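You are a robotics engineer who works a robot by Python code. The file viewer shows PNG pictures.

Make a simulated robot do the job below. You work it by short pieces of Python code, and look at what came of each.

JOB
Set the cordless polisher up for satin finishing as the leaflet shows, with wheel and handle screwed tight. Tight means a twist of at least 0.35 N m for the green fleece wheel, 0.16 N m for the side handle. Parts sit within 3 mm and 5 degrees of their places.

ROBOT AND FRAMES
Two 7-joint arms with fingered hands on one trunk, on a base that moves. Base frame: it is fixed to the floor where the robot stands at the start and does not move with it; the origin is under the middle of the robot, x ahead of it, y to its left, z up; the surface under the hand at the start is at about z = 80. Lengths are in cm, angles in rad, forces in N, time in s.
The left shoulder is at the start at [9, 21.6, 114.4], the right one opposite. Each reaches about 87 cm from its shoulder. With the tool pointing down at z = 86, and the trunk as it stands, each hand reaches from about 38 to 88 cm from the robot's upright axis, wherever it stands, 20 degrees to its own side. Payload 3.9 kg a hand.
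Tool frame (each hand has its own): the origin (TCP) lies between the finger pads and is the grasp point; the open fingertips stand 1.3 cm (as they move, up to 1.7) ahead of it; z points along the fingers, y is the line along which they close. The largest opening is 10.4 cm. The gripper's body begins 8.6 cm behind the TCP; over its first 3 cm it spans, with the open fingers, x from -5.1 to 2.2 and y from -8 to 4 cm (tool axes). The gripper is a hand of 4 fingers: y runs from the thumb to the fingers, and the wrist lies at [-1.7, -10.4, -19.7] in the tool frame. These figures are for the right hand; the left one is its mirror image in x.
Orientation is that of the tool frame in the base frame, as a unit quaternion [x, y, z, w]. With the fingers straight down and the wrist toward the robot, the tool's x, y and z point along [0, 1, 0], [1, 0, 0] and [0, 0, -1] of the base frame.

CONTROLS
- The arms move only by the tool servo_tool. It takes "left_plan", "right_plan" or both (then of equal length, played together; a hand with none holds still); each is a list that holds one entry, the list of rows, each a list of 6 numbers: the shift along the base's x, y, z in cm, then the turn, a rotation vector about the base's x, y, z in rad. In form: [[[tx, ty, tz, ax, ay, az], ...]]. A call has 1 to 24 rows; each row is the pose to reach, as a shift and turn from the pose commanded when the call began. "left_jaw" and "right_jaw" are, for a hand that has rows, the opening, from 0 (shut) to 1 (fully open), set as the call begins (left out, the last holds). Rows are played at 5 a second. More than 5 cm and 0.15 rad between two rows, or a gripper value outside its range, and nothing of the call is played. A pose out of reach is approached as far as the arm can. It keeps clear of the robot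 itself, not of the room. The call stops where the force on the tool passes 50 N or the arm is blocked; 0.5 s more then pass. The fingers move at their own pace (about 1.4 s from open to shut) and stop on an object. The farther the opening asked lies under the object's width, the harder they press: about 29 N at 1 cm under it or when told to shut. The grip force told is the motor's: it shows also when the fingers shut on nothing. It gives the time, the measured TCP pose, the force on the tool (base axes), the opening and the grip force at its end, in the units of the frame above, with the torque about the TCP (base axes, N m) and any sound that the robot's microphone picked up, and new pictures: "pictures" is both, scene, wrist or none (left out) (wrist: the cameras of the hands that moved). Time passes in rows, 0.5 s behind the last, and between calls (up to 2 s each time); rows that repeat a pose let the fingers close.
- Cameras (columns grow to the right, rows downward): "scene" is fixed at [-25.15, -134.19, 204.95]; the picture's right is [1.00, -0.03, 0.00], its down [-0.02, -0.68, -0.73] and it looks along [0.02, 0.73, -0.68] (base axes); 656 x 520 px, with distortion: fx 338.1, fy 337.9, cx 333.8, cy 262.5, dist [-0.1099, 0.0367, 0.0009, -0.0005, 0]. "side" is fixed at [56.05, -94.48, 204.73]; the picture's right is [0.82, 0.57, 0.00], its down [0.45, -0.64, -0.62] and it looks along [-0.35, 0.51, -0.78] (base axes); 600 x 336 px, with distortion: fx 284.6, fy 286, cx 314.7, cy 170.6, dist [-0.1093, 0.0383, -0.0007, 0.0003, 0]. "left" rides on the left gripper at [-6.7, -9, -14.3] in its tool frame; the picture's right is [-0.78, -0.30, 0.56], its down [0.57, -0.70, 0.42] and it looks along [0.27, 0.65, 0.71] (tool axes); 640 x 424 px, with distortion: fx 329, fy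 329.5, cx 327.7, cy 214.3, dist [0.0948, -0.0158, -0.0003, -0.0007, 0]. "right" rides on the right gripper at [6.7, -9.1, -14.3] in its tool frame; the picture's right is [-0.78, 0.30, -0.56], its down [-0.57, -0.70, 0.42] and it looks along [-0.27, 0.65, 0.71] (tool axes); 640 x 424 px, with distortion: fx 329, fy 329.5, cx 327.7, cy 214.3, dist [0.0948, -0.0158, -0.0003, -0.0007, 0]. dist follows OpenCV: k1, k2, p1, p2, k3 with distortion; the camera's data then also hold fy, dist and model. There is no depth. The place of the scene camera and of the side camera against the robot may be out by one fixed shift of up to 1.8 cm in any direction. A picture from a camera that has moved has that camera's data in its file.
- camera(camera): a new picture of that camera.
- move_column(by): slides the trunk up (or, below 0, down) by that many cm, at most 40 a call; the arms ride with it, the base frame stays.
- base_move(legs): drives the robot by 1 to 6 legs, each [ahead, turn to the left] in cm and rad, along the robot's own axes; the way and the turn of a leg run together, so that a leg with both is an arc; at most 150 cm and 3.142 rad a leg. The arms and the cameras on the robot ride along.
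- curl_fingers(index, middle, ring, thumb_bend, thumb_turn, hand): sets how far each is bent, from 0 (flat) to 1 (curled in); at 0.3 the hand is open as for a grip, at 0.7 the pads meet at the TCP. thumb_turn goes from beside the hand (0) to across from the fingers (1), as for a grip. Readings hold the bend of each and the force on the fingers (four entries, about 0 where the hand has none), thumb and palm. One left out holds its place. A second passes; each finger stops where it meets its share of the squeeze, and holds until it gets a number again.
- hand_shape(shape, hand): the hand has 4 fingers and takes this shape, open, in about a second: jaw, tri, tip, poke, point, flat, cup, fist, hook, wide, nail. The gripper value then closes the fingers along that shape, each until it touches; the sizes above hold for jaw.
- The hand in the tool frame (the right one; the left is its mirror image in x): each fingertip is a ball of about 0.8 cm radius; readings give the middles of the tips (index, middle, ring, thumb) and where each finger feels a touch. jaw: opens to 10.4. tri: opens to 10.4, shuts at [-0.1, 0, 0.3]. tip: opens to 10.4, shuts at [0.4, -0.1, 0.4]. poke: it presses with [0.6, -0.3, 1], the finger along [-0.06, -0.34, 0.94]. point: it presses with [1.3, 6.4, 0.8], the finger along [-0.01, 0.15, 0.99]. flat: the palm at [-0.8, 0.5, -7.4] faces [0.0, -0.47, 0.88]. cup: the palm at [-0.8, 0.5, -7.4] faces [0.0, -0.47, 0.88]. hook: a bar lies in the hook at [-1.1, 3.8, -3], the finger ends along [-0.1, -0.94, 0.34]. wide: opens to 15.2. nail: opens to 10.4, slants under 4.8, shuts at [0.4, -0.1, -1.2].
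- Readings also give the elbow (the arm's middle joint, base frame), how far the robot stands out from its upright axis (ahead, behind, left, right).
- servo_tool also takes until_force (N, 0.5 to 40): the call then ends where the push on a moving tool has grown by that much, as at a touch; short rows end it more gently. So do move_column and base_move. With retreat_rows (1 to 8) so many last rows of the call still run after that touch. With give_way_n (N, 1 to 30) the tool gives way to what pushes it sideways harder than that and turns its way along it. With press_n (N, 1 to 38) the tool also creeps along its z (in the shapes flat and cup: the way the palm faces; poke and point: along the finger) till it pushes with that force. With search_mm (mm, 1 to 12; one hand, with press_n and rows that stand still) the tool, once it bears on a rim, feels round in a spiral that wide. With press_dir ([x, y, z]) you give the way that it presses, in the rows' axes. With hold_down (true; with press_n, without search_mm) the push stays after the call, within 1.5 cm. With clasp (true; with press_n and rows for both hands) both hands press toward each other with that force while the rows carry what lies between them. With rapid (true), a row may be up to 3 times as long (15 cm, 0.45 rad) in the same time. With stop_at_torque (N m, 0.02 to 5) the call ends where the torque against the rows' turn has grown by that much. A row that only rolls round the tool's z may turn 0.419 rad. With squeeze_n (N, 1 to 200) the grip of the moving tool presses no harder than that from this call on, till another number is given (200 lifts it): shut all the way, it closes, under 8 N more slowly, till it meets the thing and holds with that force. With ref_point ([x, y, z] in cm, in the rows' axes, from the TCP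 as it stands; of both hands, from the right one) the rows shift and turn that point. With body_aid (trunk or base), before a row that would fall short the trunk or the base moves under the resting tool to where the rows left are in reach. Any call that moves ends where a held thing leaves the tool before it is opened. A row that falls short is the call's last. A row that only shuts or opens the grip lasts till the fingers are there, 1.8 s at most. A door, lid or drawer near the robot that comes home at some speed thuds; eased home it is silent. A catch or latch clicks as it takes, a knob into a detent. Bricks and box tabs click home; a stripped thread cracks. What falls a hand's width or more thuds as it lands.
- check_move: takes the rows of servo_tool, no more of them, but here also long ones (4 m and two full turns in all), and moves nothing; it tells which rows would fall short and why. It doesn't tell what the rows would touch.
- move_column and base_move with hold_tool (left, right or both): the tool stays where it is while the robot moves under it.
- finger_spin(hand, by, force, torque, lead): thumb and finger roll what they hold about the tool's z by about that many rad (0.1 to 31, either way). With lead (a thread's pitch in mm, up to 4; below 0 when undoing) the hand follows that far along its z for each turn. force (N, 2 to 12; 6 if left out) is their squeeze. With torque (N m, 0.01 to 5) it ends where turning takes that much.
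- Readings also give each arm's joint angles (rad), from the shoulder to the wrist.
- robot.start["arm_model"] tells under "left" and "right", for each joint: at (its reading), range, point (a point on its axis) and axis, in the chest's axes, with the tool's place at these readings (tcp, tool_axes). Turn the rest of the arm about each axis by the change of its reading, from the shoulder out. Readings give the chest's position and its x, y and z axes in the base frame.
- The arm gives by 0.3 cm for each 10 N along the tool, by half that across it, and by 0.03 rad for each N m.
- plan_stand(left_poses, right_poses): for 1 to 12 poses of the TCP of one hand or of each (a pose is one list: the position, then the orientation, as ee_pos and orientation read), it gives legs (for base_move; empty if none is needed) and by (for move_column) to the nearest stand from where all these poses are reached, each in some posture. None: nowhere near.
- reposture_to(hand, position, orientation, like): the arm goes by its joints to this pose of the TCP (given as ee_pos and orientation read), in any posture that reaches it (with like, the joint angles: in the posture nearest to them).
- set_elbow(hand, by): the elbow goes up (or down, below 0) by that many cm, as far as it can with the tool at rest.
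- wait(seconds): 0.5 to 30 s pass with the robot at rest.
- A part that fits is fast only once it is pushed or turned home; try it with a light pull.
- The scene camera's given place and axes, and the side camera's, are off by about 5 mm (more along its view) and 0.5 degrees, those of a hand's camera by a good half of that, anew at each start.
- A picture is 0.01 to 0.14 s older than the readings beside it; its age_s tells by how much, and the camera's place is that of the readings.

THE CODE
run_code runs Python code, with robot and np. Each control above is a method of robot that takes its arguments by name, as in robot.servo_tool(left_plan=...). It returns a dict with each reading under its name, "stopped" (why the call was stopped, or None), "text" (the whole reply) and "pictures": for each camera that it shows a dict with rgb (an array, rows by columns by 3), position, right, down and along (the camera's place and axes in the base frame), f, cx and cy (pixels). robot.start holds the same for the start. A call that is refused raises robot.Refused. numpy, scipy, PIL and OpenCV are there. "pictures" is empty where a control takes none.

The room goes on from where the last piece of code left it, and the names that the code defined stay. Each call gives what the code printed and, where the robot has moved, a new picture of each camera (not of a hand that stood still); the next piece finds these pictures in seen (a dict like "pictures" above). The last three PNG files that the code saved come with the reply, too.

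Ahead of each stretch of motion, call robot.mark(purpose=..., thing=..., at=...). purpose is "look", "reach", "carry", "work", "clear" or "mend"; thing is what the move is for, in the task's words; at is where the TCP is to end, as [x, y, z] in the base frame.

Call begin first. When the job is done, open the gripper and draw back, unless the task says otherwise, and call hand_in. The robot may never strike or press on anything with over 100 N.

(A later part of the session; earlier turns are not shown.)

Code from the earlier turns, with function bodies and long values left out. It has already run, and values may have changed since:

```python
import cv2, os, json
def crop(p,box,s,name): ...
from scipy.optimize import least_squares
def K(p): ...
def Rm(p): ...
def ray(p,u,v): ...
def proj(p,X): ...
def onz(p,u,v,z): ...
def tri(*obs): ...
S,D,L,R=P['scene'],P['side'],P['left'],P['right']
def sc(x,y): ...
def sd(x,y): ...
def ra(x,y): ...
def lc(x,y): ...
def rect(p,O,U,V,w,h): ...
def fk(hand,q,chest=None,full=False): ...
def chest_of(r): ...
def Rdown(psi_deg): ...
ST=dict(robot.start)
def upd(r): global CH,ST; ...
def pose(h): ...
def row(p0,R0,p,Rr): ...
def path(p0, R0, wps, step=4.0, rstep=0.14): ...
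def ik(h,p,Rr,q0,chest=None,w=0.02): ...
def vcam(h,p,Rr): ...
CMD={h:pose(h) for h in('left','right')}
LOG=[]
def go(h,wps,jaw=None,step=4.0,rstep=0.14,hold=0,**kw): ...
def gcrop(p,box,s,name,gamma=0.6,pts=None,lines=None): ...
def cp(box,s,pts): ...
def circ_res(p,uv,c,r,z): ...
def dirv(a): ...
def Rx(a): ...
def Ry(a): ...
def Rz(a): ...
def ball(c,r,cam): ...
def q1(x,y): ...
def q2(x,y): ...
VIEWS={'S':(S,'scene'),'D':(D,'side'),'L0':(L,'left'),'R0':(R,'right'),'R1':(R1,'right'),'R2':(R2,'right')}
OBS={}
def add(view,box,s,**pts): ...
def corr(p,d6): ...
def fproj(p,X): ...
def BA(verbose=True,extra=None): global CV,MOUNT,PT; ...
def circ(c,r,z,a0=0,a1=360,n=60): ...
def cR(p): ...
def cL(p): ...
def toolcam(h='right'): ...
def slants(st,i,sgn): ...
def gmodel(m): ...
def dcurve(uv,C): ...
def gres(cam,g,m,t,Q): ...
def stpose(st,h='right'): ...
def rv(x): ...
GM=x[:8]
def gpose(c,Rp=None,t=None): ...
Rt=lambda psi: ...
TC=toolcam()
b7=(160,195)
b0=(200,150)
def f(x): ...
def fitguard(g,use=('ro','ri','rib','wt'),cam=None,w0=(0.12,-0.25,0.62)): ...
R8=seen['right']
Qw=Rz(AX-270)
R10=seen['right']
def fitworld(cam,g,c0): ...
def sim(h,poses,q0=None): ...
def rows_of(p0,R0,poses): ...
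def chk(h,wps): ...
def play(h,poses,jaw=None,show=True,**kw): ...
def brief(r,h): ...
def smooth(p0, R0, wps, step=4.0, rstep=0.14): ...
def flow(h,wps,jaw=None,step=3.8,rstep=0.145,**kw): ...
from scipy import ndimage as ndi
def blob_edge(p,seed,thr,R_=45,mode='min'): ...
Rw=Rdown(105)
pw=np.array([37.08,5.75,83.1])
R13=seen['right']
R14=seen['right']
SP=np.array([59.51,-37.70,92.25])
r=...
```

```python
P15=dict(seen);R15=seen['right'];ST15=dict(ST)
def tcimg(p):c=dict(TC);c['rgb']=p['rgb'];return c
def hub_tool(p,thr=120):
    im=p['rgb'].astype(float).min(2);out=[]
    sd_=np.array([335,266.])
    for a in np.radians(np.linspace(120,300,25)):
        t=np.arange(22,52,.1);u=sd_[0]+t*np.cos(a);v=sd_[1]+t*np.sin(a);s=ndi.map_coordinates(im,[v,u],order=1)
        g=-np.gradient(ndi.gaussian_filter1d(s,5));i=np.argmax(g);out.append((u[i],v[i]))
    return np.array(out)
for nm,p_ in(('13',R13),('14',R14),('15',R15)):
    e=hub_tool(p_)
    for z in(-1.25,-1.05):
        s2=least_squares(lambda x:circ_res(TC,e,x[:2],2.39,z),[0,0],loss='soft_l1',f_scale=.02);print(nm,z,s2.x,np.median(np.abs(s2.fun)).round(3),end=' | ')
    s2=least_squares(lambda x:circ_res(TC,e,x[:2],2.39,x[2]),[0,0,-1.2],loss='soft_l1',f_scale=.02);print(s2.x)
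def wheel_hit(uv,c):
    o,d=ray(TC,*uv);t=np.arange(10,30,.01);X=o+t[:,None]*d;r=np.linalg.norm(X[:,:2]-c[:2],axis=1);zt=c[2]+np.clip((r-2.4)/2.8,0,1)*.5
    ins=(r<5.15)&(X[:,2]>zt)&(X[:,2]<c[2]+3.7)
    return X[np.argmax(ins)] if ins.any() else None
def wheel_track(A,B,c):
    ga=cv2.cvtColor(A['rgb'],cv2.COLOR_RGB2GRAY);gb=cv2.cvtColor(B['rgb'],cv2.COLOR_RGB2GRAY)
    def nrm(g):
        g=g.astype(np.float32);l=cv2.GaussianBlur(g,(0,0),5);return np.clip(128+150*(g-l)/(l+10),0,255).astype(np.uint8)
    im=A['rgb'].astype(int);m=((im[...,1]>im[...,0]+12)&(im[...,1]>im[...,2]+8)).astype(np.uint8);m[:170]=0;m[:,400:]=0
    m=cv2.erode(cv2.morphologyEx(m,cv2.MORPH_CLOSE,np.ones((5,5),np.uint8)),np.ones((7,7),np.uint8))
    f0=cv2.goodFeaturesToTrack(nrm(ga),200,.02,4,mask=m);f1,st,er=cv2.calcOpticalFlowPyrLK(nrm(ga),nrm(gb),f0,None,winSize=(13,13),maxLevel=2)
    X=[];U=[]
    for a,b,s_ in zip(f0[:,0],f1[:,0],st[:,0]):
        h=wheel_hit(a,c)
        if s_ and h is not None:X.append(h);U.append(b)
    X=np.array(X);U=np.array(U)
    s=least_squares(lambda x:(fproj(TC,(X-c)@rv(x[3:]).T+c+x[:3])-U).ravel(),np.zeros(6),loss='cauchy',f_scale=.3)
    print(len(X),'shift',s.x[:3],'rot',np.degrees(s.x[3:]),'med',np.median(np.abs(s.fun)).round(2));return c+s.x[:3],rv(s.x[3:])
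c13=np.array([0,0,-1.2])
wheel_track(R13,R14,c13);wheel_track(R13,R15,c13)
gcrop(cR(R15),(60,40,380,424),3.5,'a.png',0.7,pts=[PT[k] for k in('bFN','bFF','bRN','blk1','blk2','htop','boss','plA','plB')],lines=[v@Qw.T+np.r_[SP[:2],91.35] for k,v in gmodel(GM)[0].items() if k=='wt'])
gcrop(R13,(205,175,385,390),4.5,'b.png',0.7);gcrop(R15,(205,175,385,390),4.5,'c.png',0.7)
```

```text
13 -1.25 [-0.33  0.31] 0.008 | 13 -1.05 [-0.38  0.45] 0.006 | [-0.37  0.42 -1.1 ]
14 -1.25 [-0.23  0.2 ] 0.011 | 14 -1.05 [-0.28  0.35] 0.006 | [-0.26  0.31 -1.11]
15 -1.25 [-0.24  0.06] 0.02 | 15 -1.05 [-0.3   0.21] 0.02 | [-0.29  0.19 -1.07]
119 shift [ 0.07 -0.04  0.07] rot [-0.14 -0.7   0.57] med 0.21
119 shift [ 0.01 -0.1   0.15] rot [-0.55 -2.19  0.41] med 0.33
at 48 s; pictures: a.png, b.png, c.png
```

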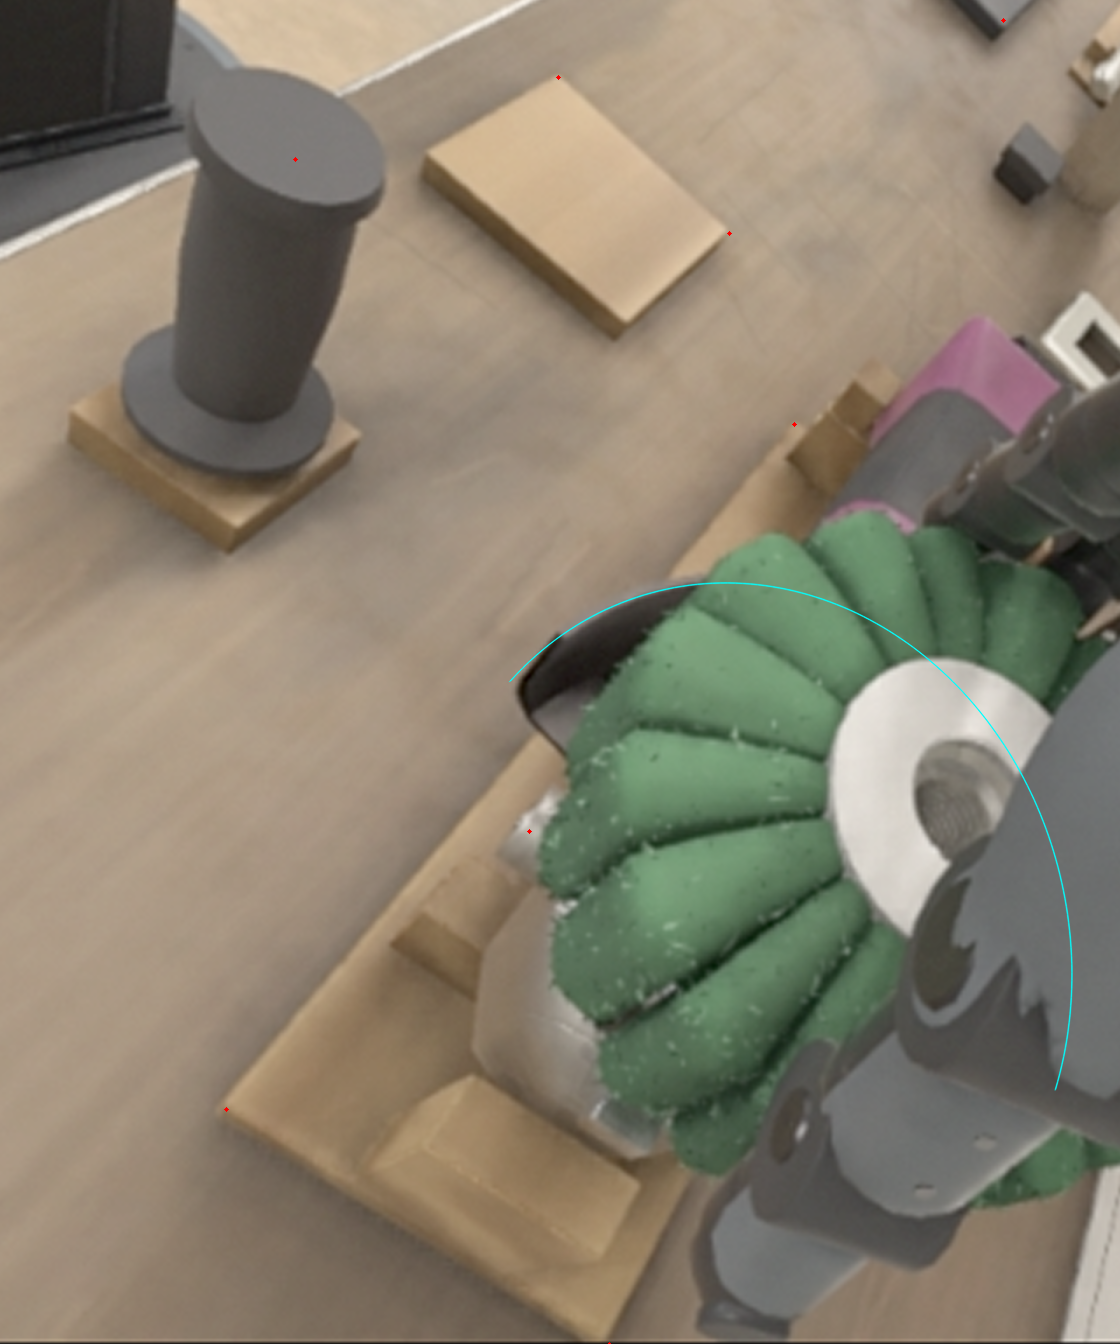

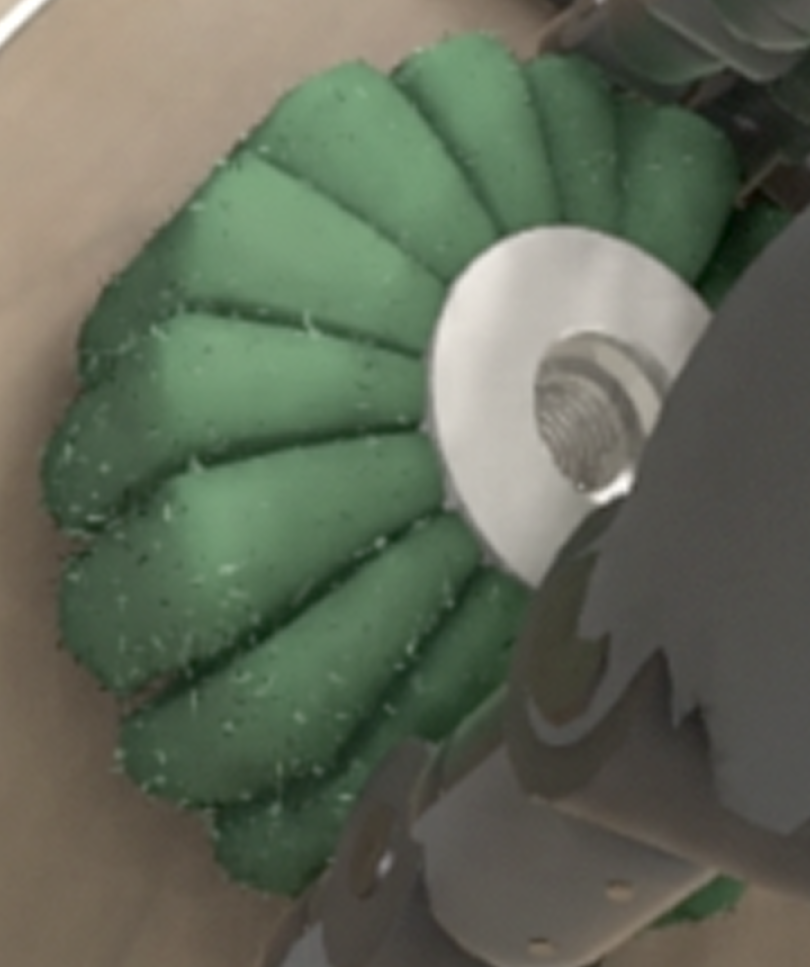

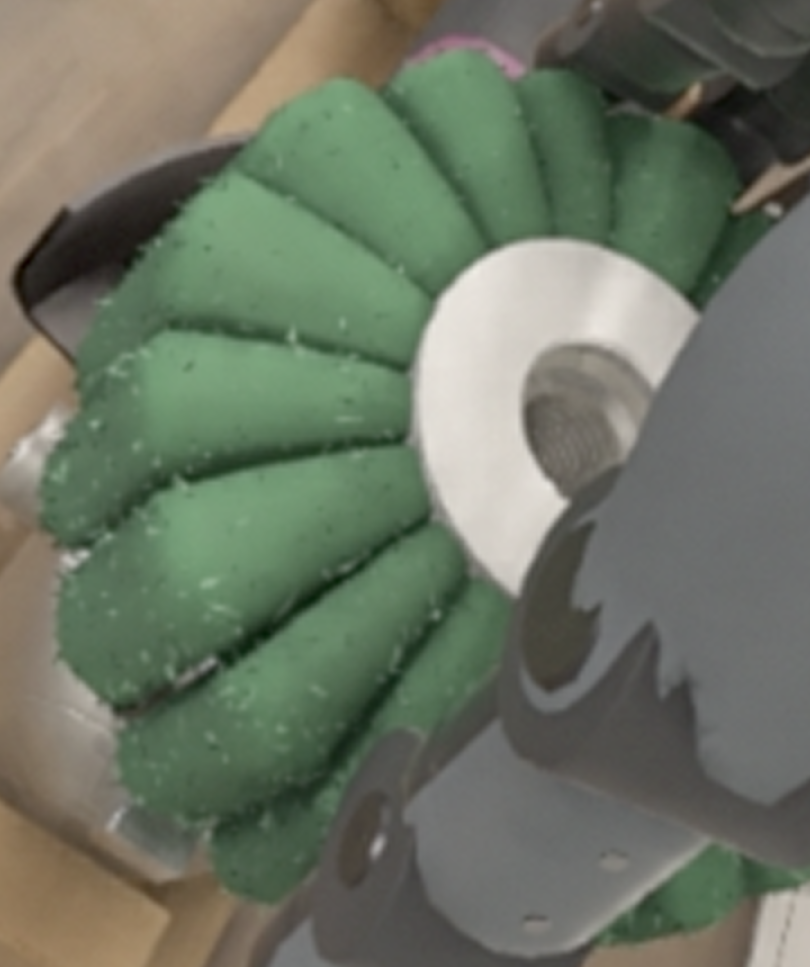

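```python
VIEWS.update(R10=(R10,'right'),R15=(R15,'right'),R8=(R8,'right'))
add('R10',(0,40),7,lBR=(764,559),lfr=(682,543),lh1=(323,647),lh2=(440,572))
OBS['fl','R10']=fproj(cR(R10),[59.54,-37.69,92.25])[0]
add('R15',(60,40),3.5,blk1=(559,76),blk2=(729,233),blk3=(424,155),blk4=(622,320),bFN=(227,1108),plB=(997,25),cap1=(1033,150),wb=(1070,66),hb1=(68,410),hb2=(233,528),hb3=(361,433),flA_n=(1085,293),flA_w=(1043,338),fb1=(470,1075),fb2=(640,1186))
add('R6',(135,0),4,blk4=(401,1246))
add('R0',(0,30),4,hb1=(297,1167));OBS.pop(('hb1','R0'))
add('R12',(195,135),5.5,plA=(481,207),plB=(877,545),sq1=(649,222),sq2=(836,382),sq3=(741,88))
OBS.pop(('blk3','R4'))
ht15=cp((60,40),3.5,[(189,115),(205,80),(255,68),(320,85),(370,130),(384,170),(365,200),(320,207),(255,188),(205,150)])
ht0=cp((0,30),4,[(405,1005),(440,950),(510,929),(570,955),(590,1000),(560,1053),(490,1076),(425,1055)])
def f(x):return np.r_[circ_res(cR(R15),ht15,x[:2],x[3],x[2]),circ_res(cR(R),ht0,x[:2],x[3],x[2])]
s=least_squares(f,[42.5,-33,91.6,1.9]);print('handle top',s.x,np.abs(s.fun).max())
for v,pts in(('R15',ht15),('R0',ht0)):
    cam=cR(VIEWS[v][0]);s2=least_squares(lambda x:circ_res(cam,pts,x[:2],x[2],s.x[2]),[42.5,-33,1.9]);OBS['htop',v]=fproj(cam,np.r_[s2.x[:2],s.x[2]])[0];print(s2.x)
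gcrop(R8,(40,10,170,150),6,'a.png',1)
gcrop(R15,(360,300,540,424),6,'b.png',1)
gcrop(R,(40,0,270,100),5.5,'c.png',1)
```

```text
handle top [ 42.35 -32.98  92.15   1.63] 0.07431226272587854
[ 42.36 -32.98   1.63]
[ 42.34 -33.     1.62]
at 48 s; pictures: a.png, b.png, c.png
```

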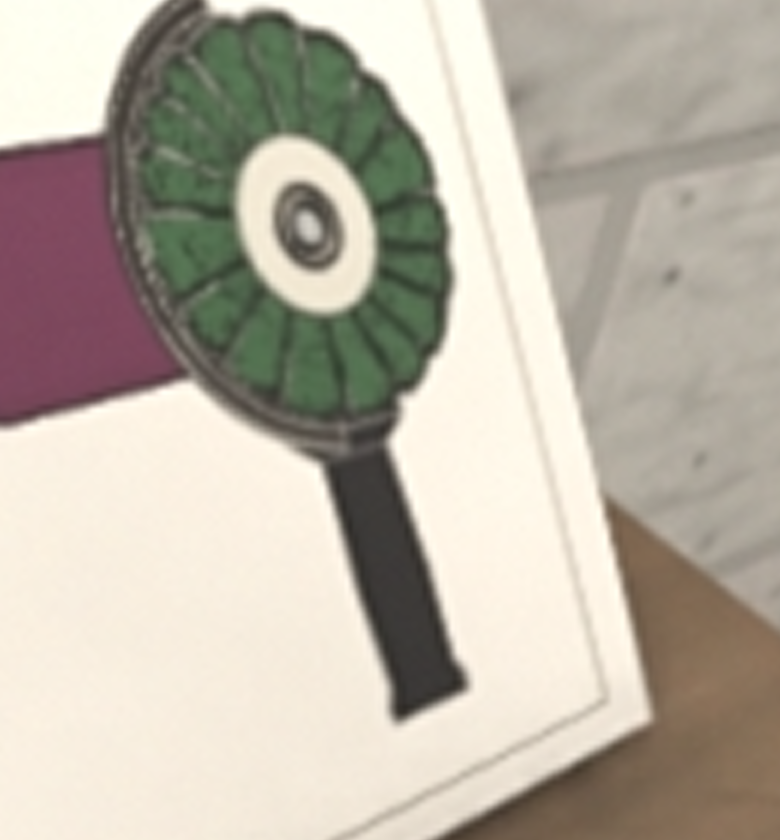

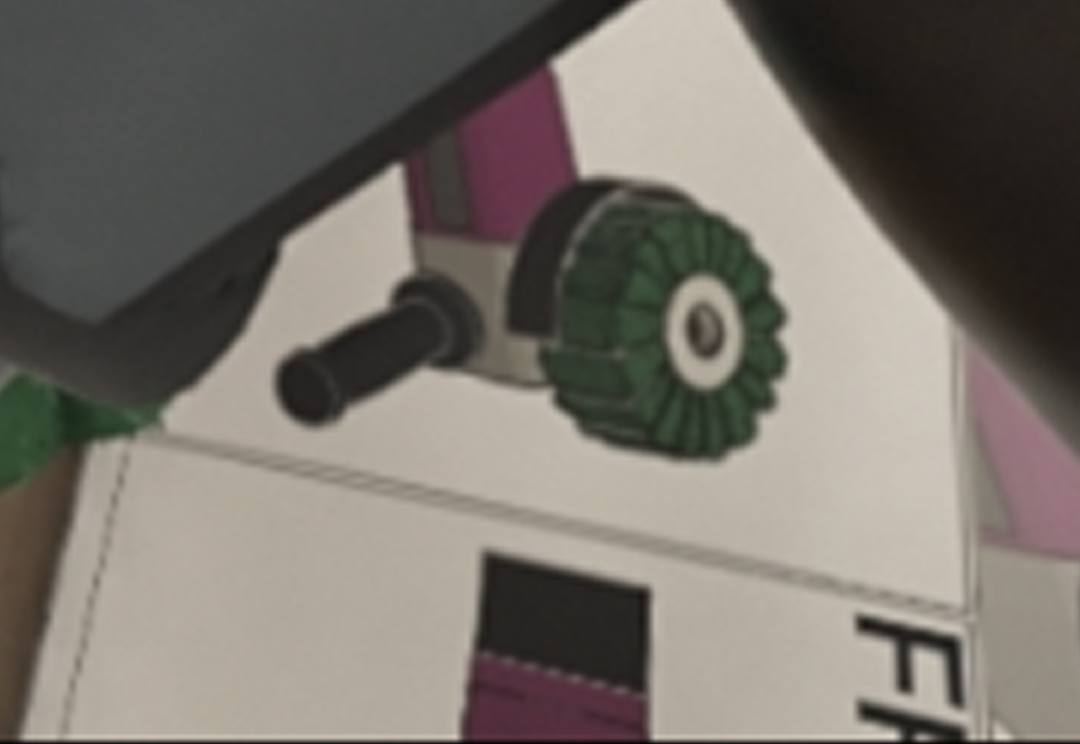

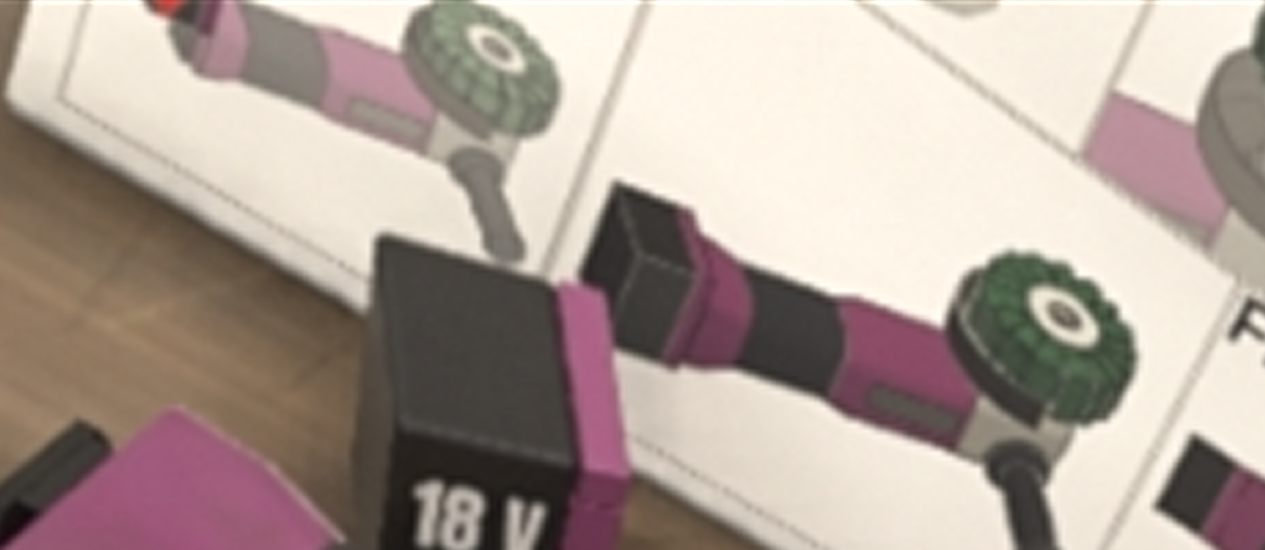

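```python
add('R8',(40,10),6,lBR=(654,719),lfr=(607,701),lh1=(393,724),lh2=(469,688),lwh=(308,226))
add('R15',(360,300),6,lb1=(484,550),lb2=(651,589),lw2=(704,330))
add('R0',(40,0),5.5,lb1=(1156,507),lb2=(1196,433),lw2=(1063,316),lBL=(6,98))
add('L0',(290,0),3.5,lw2=(915,301))
import inspect
def BA(verbose=True,extra=None,sp=.08):
    global CV,PT,MOUNT,TC
    from scipy.sparse import lil_matrix
    names=sorted({k for k,v in OBS if sum(1 for a,b in OBS if a==k)>1});vs=list(VIEWS);ms=['scene','side','left','right']
    X0=np.array([tri(*[(VIEWS[v][0],*uv) for (k,v),uv in OBS.items() if k==n])[0] for n in names])
    byv={v:[(names.index(k),uv) for (k,w_),uv in OBS.items() if w_==v and k in names] for v in vs}
    nv=len(vs)
    def un(x):
        m=x[:24].reshape(4,6);sh=x[24:27];e=x[27:27+6*nv].reshape(nv,6);X=x[27+6*nv:].reshape(-1,3);cv={}
        for i,v in enumerate(vs):
            p,mm=VIEWS[v];c=corr(p,m[ms.index(mm)]+e[i])
            if mm in('scene','side'):c['position']=c['position']+sh
            cv[v]=c
        return m,sh,e,X,cv
    def f(x):
        m,sh,e,X,cv=un(x);o=[]
        for v in vs:
            if not byv[v]:continue
            r=(fproj(cv[v],X[[i for i,_ in byv[v]]])-np.array([u for _,u in byv[v]])).ravel()/0.4
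            o.append(r*np.sqrt(2/(np.sqrt(1+r*r/4)+1)))
        o+=[(m[:2]/[.35,.35,.6,.006,.006,.006]).ravel(),(m[2:]/[.18,.18,.3,.0035,.0035,.0035]).ravel(),sh/.8,(e/[sp,sp,sp,.002,.002,.002]).ravel()]
        return np.concatenate(o)
    s=least_squares(f,np.r_[np.zeros(27+6*nv),X0.ravel()],x_scale='jac',max_nfev=15)
    m,sh,e,X,CV=un(s.x);PT=dict(zip(names,X));MOUNT=dict(zip(ms,m));MOUNT['sh']=sh;TC=toolcam()
    C=np.linalg.inv(s.jac.T@s.jac);sg=np.sqrt(np.diag(C))
    print('cost',s.cost,len(s.fun)-len(s.x));
    for k in ms:print(k,MOUNT[k][:3],np.degrees(MOUNT[k][3:]))
    print('shift',sh,'right sig',sg[18:21],np.degrees(sg[21:24]))
    for i,n in enumerate(names):
        rs={v:round(float(np.linalg.norm(fproj(CV[v],X[i])[0]-uv)),1) for (k,v),uv in OBS.items() if k==n}
        if verbose is True or n in (verbose or []) or max(rs.values())>1.5:print(n,X[i],sg[27+6*nv+3*i:30+6*nv+3*i],rs)
BA(['fl','boss','wheel','blk1','blk2','blk3','blk4','htop','lBR','bRN','bFN','batA','batB','batC','batD'])
print(TC['position'])
for nm,p_ in(('13',R13),('14',R14),('15',R15)):
    e=hub_tool(p_)
    s2=least_squares(lambda x:circ_res(TC,e,x[:2],2.39,x[2]),[0,0,-1.2],loss='soft_l1',f_scale=.02);print(s2.x)
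```

```text
cost 319.85278547360986 211
scene [-0.01  0.01 -0.09] [ 0.23 -0.19 -0.09]
side [0.12 0.04 0.02] [ 0.15 -0.09 -0.08]
left [ 0.06  0.06 -0.23] [-0.11 -0.08  0.01]
right [ 0.16  0.26 -0.03] [ 0.1  -0.07  0.07]
shift [ 0.55  0.07 -0.1 ] right sig [0.1  0.09 0.13] [0.11 0.09 0.09]
bFN [ 55.46 -43.34  81.47] [0.07 0.06 0.22] {'D': 0.2, 'S': 0.2, 'R0': 0.1, 'R15': 0.0}
bRN [ 50.73 -17.03  81.33] [0.18 0.16 0.39] {'S': 0.2, 'R1': 0.1, 'R0': 0.7, 'R6': 0.9}
batA [ 66.3  -20.22  87.91] [0.1  0.07 0.2 ] {'D': 2.0, 'L0': 0.4, 'R0': 0.2, 'R6': 0.3}
batB [ 70.73 -16.65  87.96] [0.12 0.08 0.2 ] {'D': 1.5, 'L0': 0.6, 'R0': 0.3, 'R6': 0.4}
batC [ 63.54 -16.87  87.91] [0.09 0.08 0.2 ] {'L0': 0.9, 'R0': 0.3, 'R6': 0.5}
batD [ 67.9  -13.38  87.75] [0.11 0.09 0.2 ] {'L0': 0.5, 'R0': 0.3, 'R6': 0.3}
blk1 [ 35.6  -14.01  81.35] [0.05 0.09 0.21] {'R1': 0.0, 'R2': 0.2, 'R4': 0.1, 'R3': 0.1, 'R5': 0.3, 'R6': 0.2, 'R15': 0.4}
blk2 [ 43.41 -12.58  81.24] [0.06 0.09 0.21] {'R1': 0.5, 'R2': 0.1, 'R6': 0.5, 'R15': 0.1}
blk3 [ 36.86 -21.3   81.24] [0.06 0.08 0.22] {'R6': 0.2, 'R15': 0.4}
blk4 [ 44.55 -19.98  81.44] [0.06 0.08 0.21] {'R15': 0.6, 'R6': 0.4}
boss [ 55.39 -37.58  87.61] [0.13 0.07 0.27] {'D': 0.6, 'S': 0.8, 'R0': 0.3}
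fl [ 59.51 -37.71  92.13] [0.06 0.06 0.18] {'D': 0.1, 'S': 0.8, 'R0': 0.3, 'R7': 0.1, 'R10': 0.0}
flA_n [54.   -3.76 85.8 ] [0.08 0.1  0.22] {'D': 4.9, 'L0': 0.4, 'R15': 3.2}
flA_w [52.3  -8.7  82.36] [0.08 0.09 0.25] {'D': 1.7, 'R1': 4.7, 'L0': 0.2, 'R15': 28.1}
htop [ 42.36 -33.02  92.1 ] [0.05 0.05 0.18] {'S': 0.5, 'R0': 0.0, 'R15': 0.1}
lBR [ 78.68 -44.33  80.54] [0.14 0.11 0.23] {'S': 0.4, 'R0': 0.6, 'R7': 0.1, 'R10': 0.2, 'R8': 0.3}
plB [40.26 15.57 81.7 ] [0.09 0.21 0.24] {'D': 0.7, 'S': 0.4, 'R2': 1.0, 'R1': 0.1, 'R15': 1.9, 'R12': 0.1}
wheel [37.05  5.65 84.45] [0.07 0.13 0.21] {'D': 0.2, 'S': 0.4, 'R2': 0.2, 'R1': 0.1, 'R6': 0.1, 'R5': 0.2, 'R12': 0.1}
[  6.43  -9.1  -14.27]
[-0.34  0.39 -1.06]
[-0.23  0.28 -1.07]
[-0.26  0.17 -1.03]
at 48 s; pictures: none, as the robot has not moved
```

```python
for k in(('flA_n','R15'),('flA_w','R15'),('plB','R15'),('batA','D'),('batB','D')):OBS.pop(k)
BA(['fl','boss','wheel','htop','bRN','bFN','batA','batB','batC','batD'])
print(TC['position'])
for nm,p_ in(('13',R13),('14',R14),('15',R15)):
    e=hub_tool(p_)
    s2=least_squares(lambda x:circ_res(TC,e,x[:2],2.39,x[2]),[0,0,-1.2],loss='soft_l1',f_scale=.02);print(s2.x)
    if nm=='13':c13=s2.x
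cw,Qwl=wheel_track(R13,R15,c13);print(cw)
for st in LOG[-3:]:
    T=np.array(st['right_touch'])[:,:2];print(least_squares(lambda x:np.linalg.norm(T-x[:2],axis=1)-x[2],[0,0,5]).x)
print('spindle top',tri((CV['R7'],*cp(b7,10,(828,212))),(CV['R0'],*cp(b0,12,(752,345))),(CV['R10'],*cp((245,220),10,(722,560)))))
```

```text
cost 74.43200443090696 201
scene [ 0.01  0.02 -0.1 ] [ 0.22 -0.26 -0.08]
side [0.08 0.01 0.13] [ 0.22 -0.17  0.01]
left [ 0.02  0.1  -0.21] [-0.11 -0.01  0.11]
right [ 0.17  0.27 -0.06] [ 0.06 -0.1   0.  ]
shift [ 0.33  0.12 -0.17] right sig [0.1  0.09 0.13] [0.11 0.09 0.09]
bFN [ 55.49 -43.36  81.46] [0.07 0.06 0.22] {'D': 0.1, 'S': 0.2, 'R0': 0.0, 'R15': 0.0}
bRN [ 50.79 -16.97  81.22] [0.18 0.16 0.4 ] {'S': 0.3, 'R1': 0.0, 'R0': 0.8, 'R6': 0.8}
batA [ 66.45 -20.18  87.79] [0.11 0.08 0.2 ] {'L0': 0.4, 'R0': 0.3, 'R6': 0.3}
batB [ 70.91 -16.59  87.83] [0.12 0.09 0.2 ] {'L0': 0.8, 'R0': 0.1, 'R6': 0.5}
batC [ 63.66 -16.82  87.82] [0.1  0.08 0.2 ] {'L0': 0.9, 'R0': 0.3, 'R6': 0.5}
batD [ 68.03 -13.32  87.66] [0.11 0.09 0.2 ] {'L0': 0.4, 'R0': 0.3, 'R6': 0.2}
boss [ 55.36 -37.58  87.68] [0.13 0.07 0.27] {'D': 0.7, 'S': 0.8, 'R0': 0.3}
fl [ 59.51 -37.7   92.16] [0.06 0.06 0.18] {'D': 0.2, 'S': 0.8, 'R0': 0.3, 'R7': 0.1, 'R10': 0.0}
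htop [ 42.37 -33.01  92.12] [0.06 0.05 0.18] {'S': 0.4, 'R0': 0.1, 'R15': 0.1}
wheel [37.06  5.63 84.52] [0.07 0.14 0.21] {'D': 0.1, 'S': 0.4, 'R2': 0.1, 'R1': 0.1, 'R6': 0.1, 'R5': 0.2, 'R12': 0.1}
[  6.42  -9.12 -14.29]
[-0.34  0.37 -1.1 ]
[-0.23  0.26 -1.12]
[-0.26  0.14 -1.08]
120 shift [ 0.01 -0.11  0.12] rot [-0.57 -2.56  0.48] med 0.32
[-0.33  0.25 -0.99]
[-0.24  0.17  5.3 ]
[-0.28  0.09  5.31]
[-0.27  0.12  5.3 ]
spindle top (array([ 59.5 , -37.65,  93.73]), [0.04, 0.04, 0.08])
at 48 s; pictures: none, as the robot has not moved
```

```python
SP=np.array([59.51,-37.69,92.2])
cw=np.array([-0.28,0.17,-1.05]);Qwl=rv(np.radians([-0.55,-2.35,0]))
def wpose(psi,ztop,c=None):
    R_=Rdown(psi)@Qwl.T;return np.r_[(SP if c is None else c)[:2],ztop]-R_@cw,R_
robot.mark(purpose='carry',thing='green fleece wheel',at=wpose(105,97.3)[0].round(1).tolist())
ps=[wpose(105,98.7),wpose(105,98.5)]+[wpose(105,z) for z in np.arange(98.3,96.35,-.2)]
r=play('right',ps,until_force=5)
p,Q=pose('right');print('hub top',p+Q@cw)
```

```text
{'clock': 50.5, 'stopped': "stopped in row 11 (right hand): the force on the tool changed by as much as was asked; the commanded pose now lies on the row's line, as far along as the tool got", 'ee_pos': [59.2, -37.97, 96.22], 'force': [-2.3, 1.1, -0.3], 'wrist_torque': [-0.14, 0.04, 0.05], 'opening': 10.1, 'grasp_force': 25.3, 'finger forces': [18.7, 8.4, 2.5, 0.1, 24.2, 0.0], 'joint angles': [1.314, 1.169, -1.105, 0.988, 2.217, -1.785, -1.618], 'elbow': [29.13, -42.59, 115.93]}
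  yaw 105.0 z [-0.033, -0.025, -0.999]
  | right_touch: [[1.06, 5.1, -0.37], [-1.12, 5.2, 0.39], [-3.05, 4.61, 0.06], [-0.01, -5.24, -0.27]]
  | right joints allow a turn about the tool's z of: [4.712, -0.349]
hub top [ 59.46 -37.71  97.26]
at 50 s; pictures: scene, right, side
```

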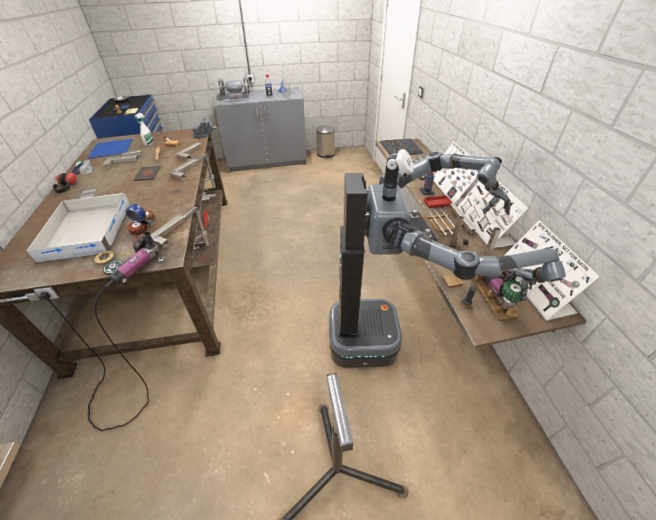

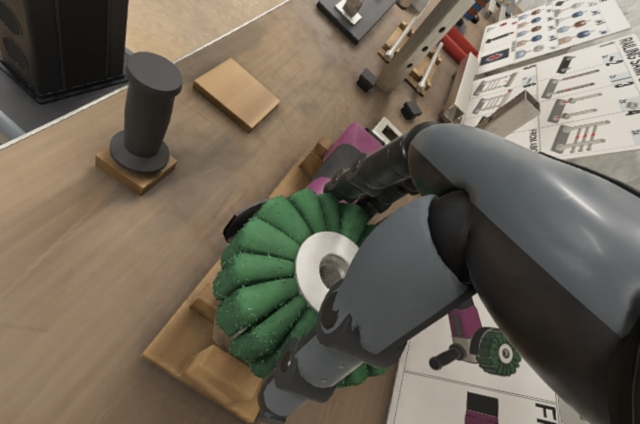

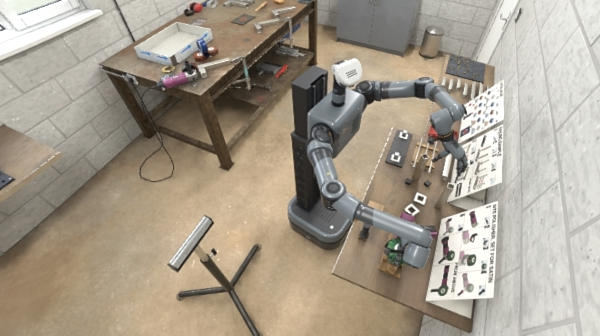

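```python
P16=dict(seen);R16=seen['right'];ST16=dict(ST)
c16,Q16=wheel_track(R13,R16,c13);print(c16)
e=hub_tool(R16);print(least_squares(lambda x:circ_res(TC,e,x[:2],2.39,x[2]),[0,0,-1.2],loss='soft_l1',f_scale=.02).x)
p,Q=pose('right');print('hub top',p+Q@c16,'axis',Q@Q16[:,2])
gcrop(R16,(205,175,385,390),4.5,'b.png',0.7)
gcrop(seen['scene'],(490,268,540,318),16,'c.png',0.6)
```

```text
120 shift [-0.03 -0.22  0.31] rot [-0.88 -2.37  0.35] med 0.31
[-0.37  0.14 -0.8 ]
[-0.25 -0.08 -1.08]
hub top [ 59.55 -37.72  97.  ] axis [ 0.  0. -1.]
at 50 s; pictures: b.png, c.png
```

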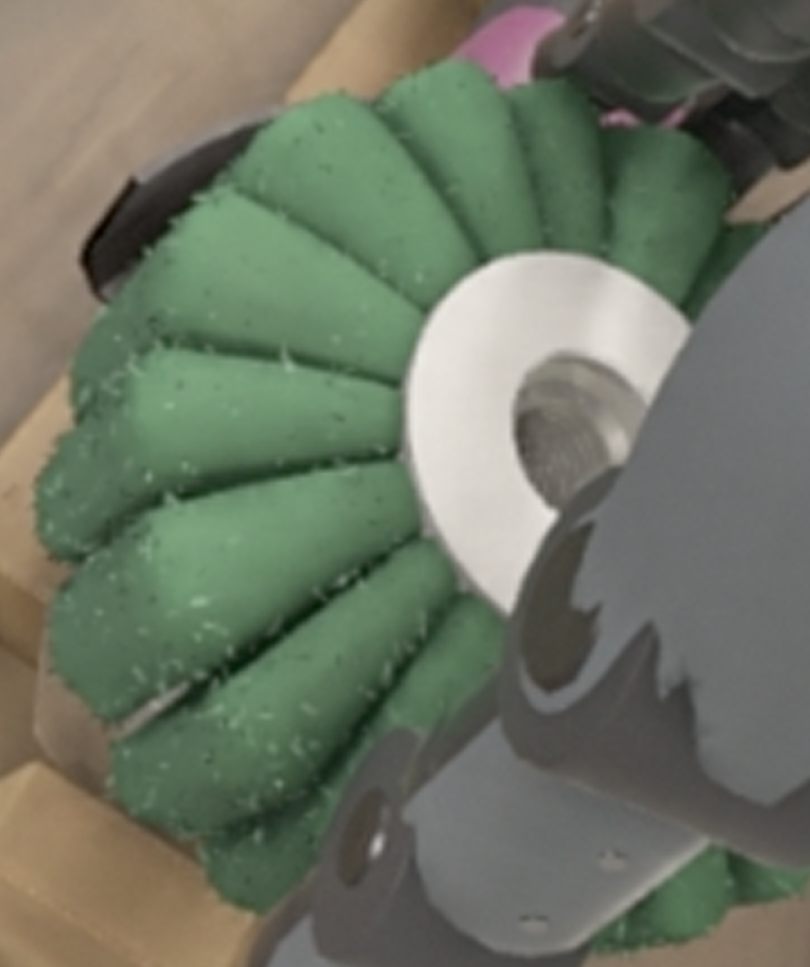

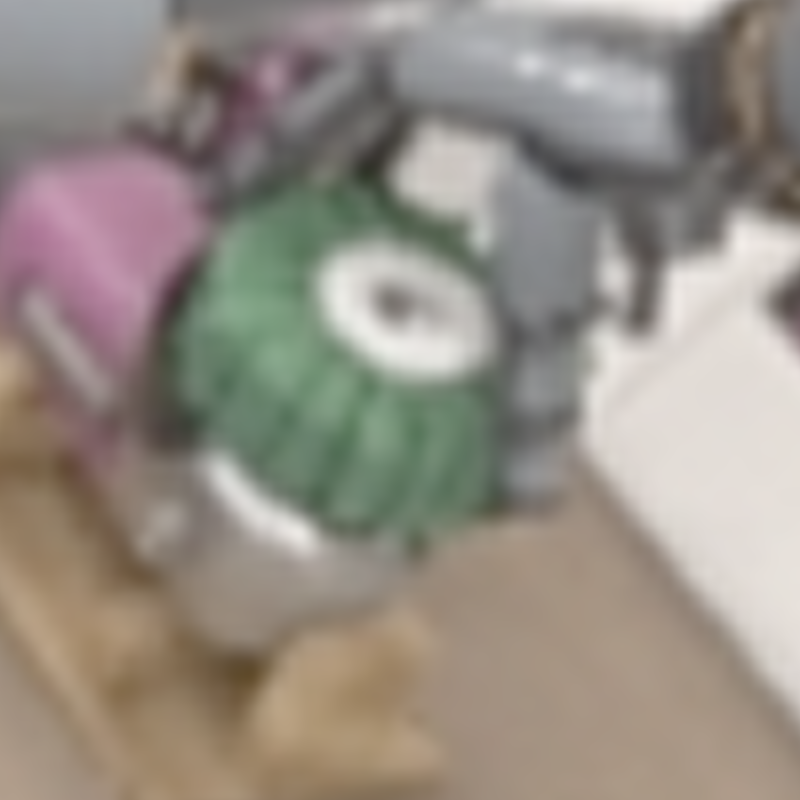

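```python
CMD['right']=wpose(105,97.27)
def about(p0,R0,c,axis,ang):
    Q=rv(np.array(axis)*ang);return c+Q@(p0-c),Q@R0
robot.mark(purpose='work',thing='green fleece wheel',at=[59.6,-37.5,95.9])
p0,R0=CMD['right'];cax=np.array([59.52,-37.68,96.])
ps=[about(p0,R0,cax,[0,0,-1],.148*i) for i in range(1,25)]
print(chk('right',ps))
r=play('right',ps,press_n=4,stop_at_torque=0.45)
print(r['right_fingertips'])
```

```text
every row is in reach
{'clock': 55.9, 'stopped': None, 'ee_pos': [59.79, -37.88, 96.12], 'force': [-0.2, -4.7, 3.5], 'wrist_torque': [0.3, 0.0, 0.07], 'opening': 10.18, 'grasp_force': 25.0, 'finger forces': [13.5, 9.7, 2.4, 0.0, 21.0, 0.1], 'joint angles': [1.234, 1.225, -1.169, 1.705, 1.159, -1.977, 2.391], 'elbow': [27.78, -44.02, 114.22]}
  yaw -98.6 z [0.049, 0.006, -0.999]
  | right_touch: [[0.95, 5.04, -0.41], [-1.18, 5.32, 0.39], [-3.03, 4.57, 0.18], [0.03, -5.25, -0.37]]
  | right joints allow a turn about the tool's z of: [0.873, -4.887]
[[1.2, 5.81, 0.31], [-1.18, 5.73, 0.38], [-3.4, 5.08, 0.12], [0.01, -6.01, 0.11]]
at 56 s; pictures: scene, right, side
```

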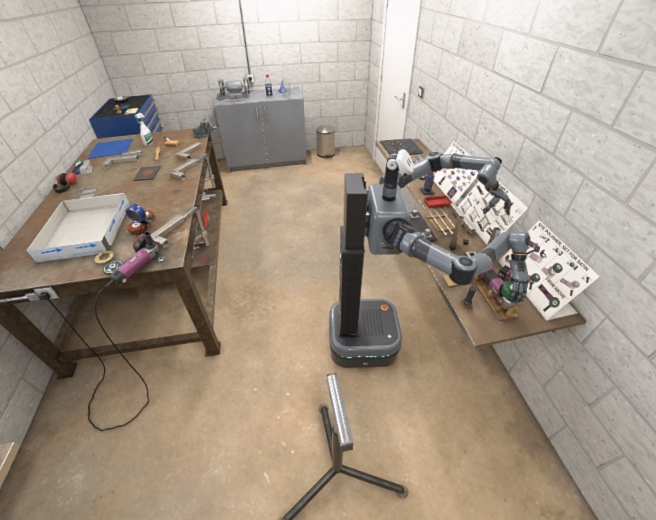

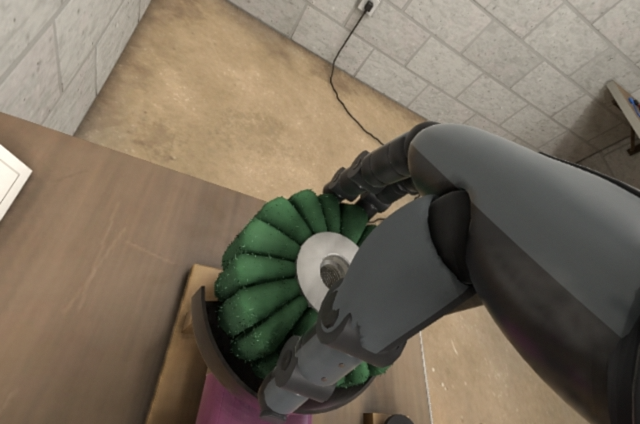

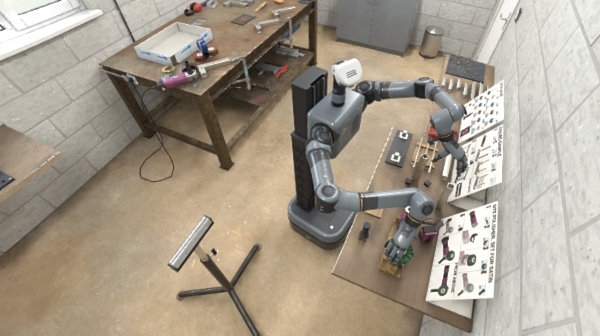

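```python
P17=dict(seen);R17=seen['right'];ST17=dict(ST)
CMD['right']=(np.r_[ps[-1][0][:2],96.05],ps[-1][1])
def rolls(p,a,b,st):
    n=int(np.ceil(abs(np.radians(b-a))/st));return [(np.array(p,float),Rdown(x)) for x in np.linspace(a,b,n+1)[1:]]
pc=np.array([59.52,-37.72,95.75])
p0,R0=CMD['right']
r=play('right',[(p0,R0),(pc,Rdown(-98.6))],jaw=0.8,show=False)
r=play('right',rolls(pc,-98.6,110,.41),pictures='wrist')
R18=r['pictures']['right']
def hub_world(p_,z0=96.9):
    cam=cR(p_);e=hub_tool(p_);s2=least_squares(lambda x:circ_res(cam,e,x[:2],2.39,x[2]),[59.5,-37.7,z0],loss='soft_l1',f_scale=.02)
    s3=least_squares(lambda x:circ_res(cam,e,SP[:2],2.39,x[0]),[z0],loss='soft_l1',f_scale=.02);return s2.x,s3.x
print(hub_world(R16),hub_world(R17),hub_world(R18))
r=play('right',[(pc,Rdown(110))],jaw=0.58,squeeze_n=8)
r=play('right',rolls(pc,110,-115,.25),press_n=2.5,stop_at_torque=0.3)
```

```text
{'clock': 61.5, 'stopped': None, 'ee_pos': [59.37, -37.89, 95.79], 'force': [0.9, -0.8, 0.1], 'wrist_torque': [-0.01, -0.01, 0.04], 'opening': 12.28, 'grasp_force': 0.2, 'finger forces': [0.0, 0.0, 0.1, 0.1, 0.0, 0.0], 'joint angles': [1.292, 1.138, -1.061, 0.953, 2.192, -1.82, -1.719], 'elbow': [29.7, -42.07, 115.45]}
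  yaw 110.1 z [-0.001, 0.004, -1.0]
  | right joints allow a turn about the tool's z of: [4.538, -0.349]
(array([ 59.49, -37.83,  96.96]), array([96.77])) (array([ 59.46, -37.9 ,  96.87]), array([97.15])) (array([ 59.3 , -37.72,  96.92]), array([96.88]))
{'clock': 62.7, 'stopped': None, 'ee_pos': [59.4, -37.85, 95.82], 'force': [-1.0, -0.6, 0.7], 'wrist_torque': [0.03, 0.01, -0.03], 'opening': 9.53, 'grasp_force': 8.0, 'finger forces': [5.3, 2.8, 0.0, 0.0, 8.2, 0.0], 'joint angles': [1.293, 1.138, -1.061, 0.955, 2.19, -1.819, -1.714], 'elbow': [29.7, -42.07, 115.45]}
  yaw 109.9 z [-0.005, 0.003, -1.0]
  | right_mean force: [-0.42, 0.22, 0.98]
  | right_touch: [[1.17, 5.1, -0.8], [-1.01, 5.14, 0.32], -, [0.04, -5.35, -0.68]]
  | right joints allow a turn about the tool's z of: [4.538, -0.349]
{'clock': 66.4, 'stopped': None, 'ee_pos': [59.26, -37.74, 95.72], 'force': [-3.5, 1.0, 3.5], 'wrist_torque': [0.02, -0.03, 0.05], 'opening': 9.65, 'grasp_force': 7.9, 'finger forces': [4.8, 3.1, 0.0, 0.0, 7.4, 0.1], 'joint angles': [1.4, 1.154, -1.367, 1.543, 1.377, -2.026, 2.621], 'elbow': [30.15, -41.74, 116.92]}
  yaw -115.0 z [0.009, -0.006, -1.0]
  | right_touch: [[1.07, 5.26, -0.63], [-1.1, 5.21, 0.42], -, [0.16, -5.18, -0.72]]
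  | right joints allow a turn about the tool's z of: [0.524, -4.363]
at 66 s; pictures: scene, right, side
```

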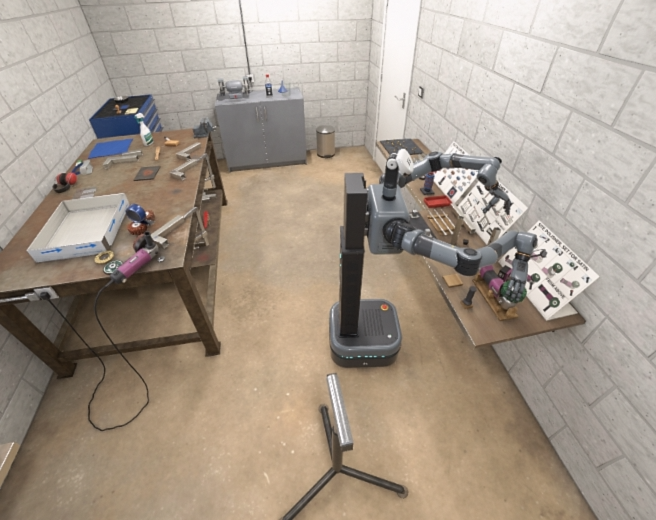

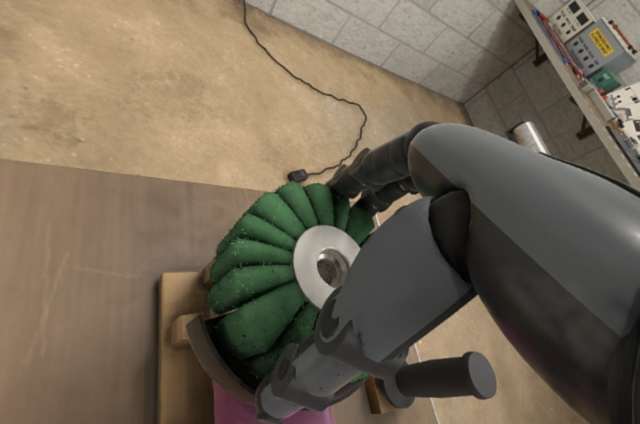

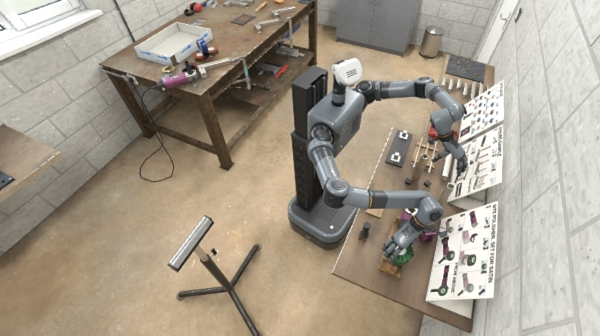

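```python
R19=seen['right'];print(hub_world(R19))
pc=np.array([59.38,-37.80,95.68]);CMD['right']=(pc.copy(),Rdown(-115))
def yaw(h='right'):
    Q=pose(h)[1];return np.degrees(np.arctan2(Q[1,1],Q[0,1]))
def wstroke(a0,zg,end=-115):
    pz=np.r_[pc[:2],zg]
    r=play('right',[(pz,Rdown(a0))],jaw=0.8,show=False)
    r=play('right',rolls(pz,a0,110,.41),pictures='wrist',show=False)
    print('free',r['right_ee_pos'],hub_world(r['pictures']['right']))
    r=play('right',[(pz,Rdown(110))],jaw=0.58,squeeze_n=8,show=False)
    r=play('right',rolls(pz,110,end,.25),press_n=2.5,stop_at_torque=0.3)
    a=yaw() if r['stopped'] else end
    CMD['right']=(np.r_[pc[:2],r['right_ee_pos'][2]-.05],Rdown(a))
    return r,a
r,a=wstroke(-115,95.65)
```

```text
(array([ 59.41, -37.82,  96.91]), array([97.11]))
free [59.46, -37.47, 95.49] (array([ 59.39, -37.86,  96.8 ]), array([96.57]))
{'clock': 76.0, 'stopped': None, 'ee_pos': [59.39, -37.71, 95.79], 'force': [-1.0, 0.0, 2.9], 'wrist_torque': [-0.01, -0.03, 0.1], 'opening': 10.36, 'grasp_force': 7.7, 'finger forces': [6.9, 0.8, 0.0, 0.1, 6.7, 0.0], 'joint angles': [1.381, 1.152, -1.353, 1.545, 1.365, -2.025, 2.62], 'elbow': [29.94, -41.83, 116.99]}
  yaw -114.8 z [0.005, -0.003, -1.0]
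  | right_touch: [[1.1, 5.07, -0.92], [-1.06, 5.32, 0.33], -, [0.1, -5.2, -0.57]]
  | right joints allow a turn about the tool's z of: [0.524, -4.363]
at 76 s; pictures: scene, right, side
```

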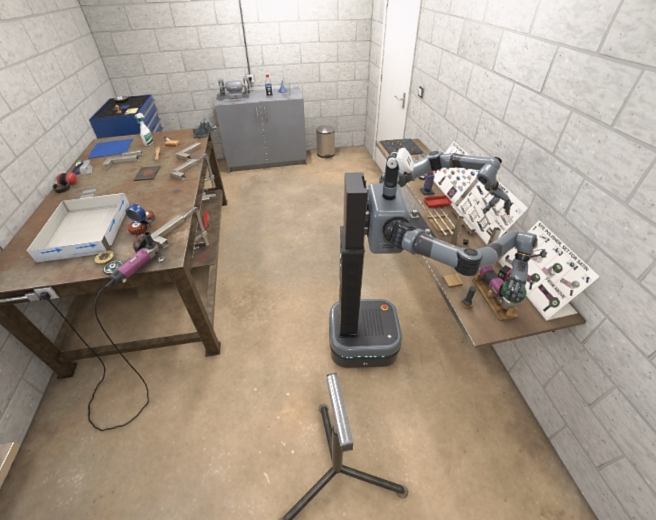

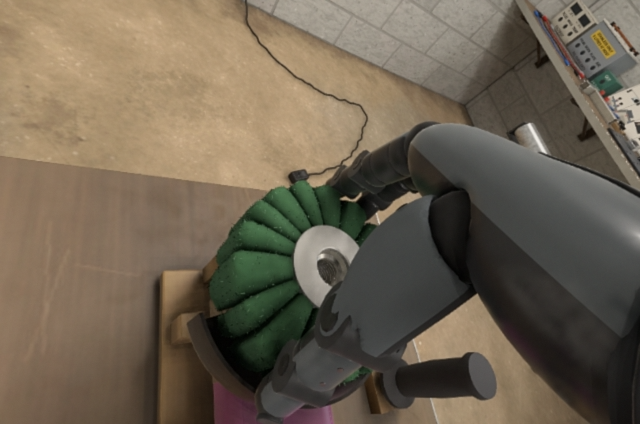

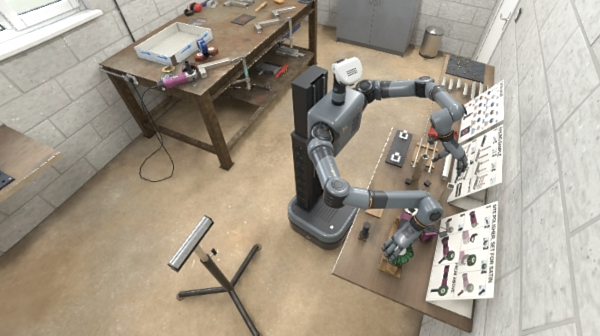

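```python
R20=seen['right']
def shift(A,B,box):
    x0,y0,x1,y1=box;a=cv2.cvtColor(A['rgb'],cv2.COLOR_RGB2GRAY).astype(np.float32);b=cv2.cvtColor(B['rgb'],cv2.COLOR_RGB2GRAY).astype(np.float32)
    M=np.array([[1,0,x0],[0,1,y0]],np.float32)
    cc,M=cv2.findTransformECC(a[y0:y1,x0:x1],b,M,cv2.MOTION_TRANSLATION,(3,100,1e-5),None,3);return M[:,2]-[x0,y0],round(cc,3)
for nm,bx in(('horn',(180,305,208,350)),('wall',(195,365,250,405)),('plate',(150,260,190,300)),('block',(165,305,190,350)),('handle',(450,345,505,405)),('plug',(280,160,315,178))):print(nm,shift(R19,R20,bx))
for p_ in(R19,R20):
    e=hub_tool(p_);print(e.mean(0),least_squares(lambda x:circ_res(TC,e,x[:2],2.39,x[2]),[0,0,-1.2],loss='soft_l1',f_scale=.02).x)
print(fproj(TC,[[0,0,-1.1],[0,0,-1.0]]))
gcrop(R19,(150,165,400,424),4,'a.png',0.6);gcrop(R20,(150,165,400,424),4,'b.png',0.6)
```

```text
horn (array([ 0.86, -1.51]), 0.992)
wall (array([-0.12, -2.32]), 0.996)
plate (array([ 0.57, -1.62]), 0.999)
block (array([ 0.48, -1.4 ]), 0.991)
handle (array([0.1 , 0.56]), 0.999)
plug (array([0.77, 0.04]), 0.999)
[311.92 253.65] [ 0.03  0.14 -1.1 ]
[312.05 253.62] [-0.01  0.22 -1.  ]
[[333.31 269.34]
 [332.21 269.93]]
at 76 s; pictures: a.png, b.png
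```

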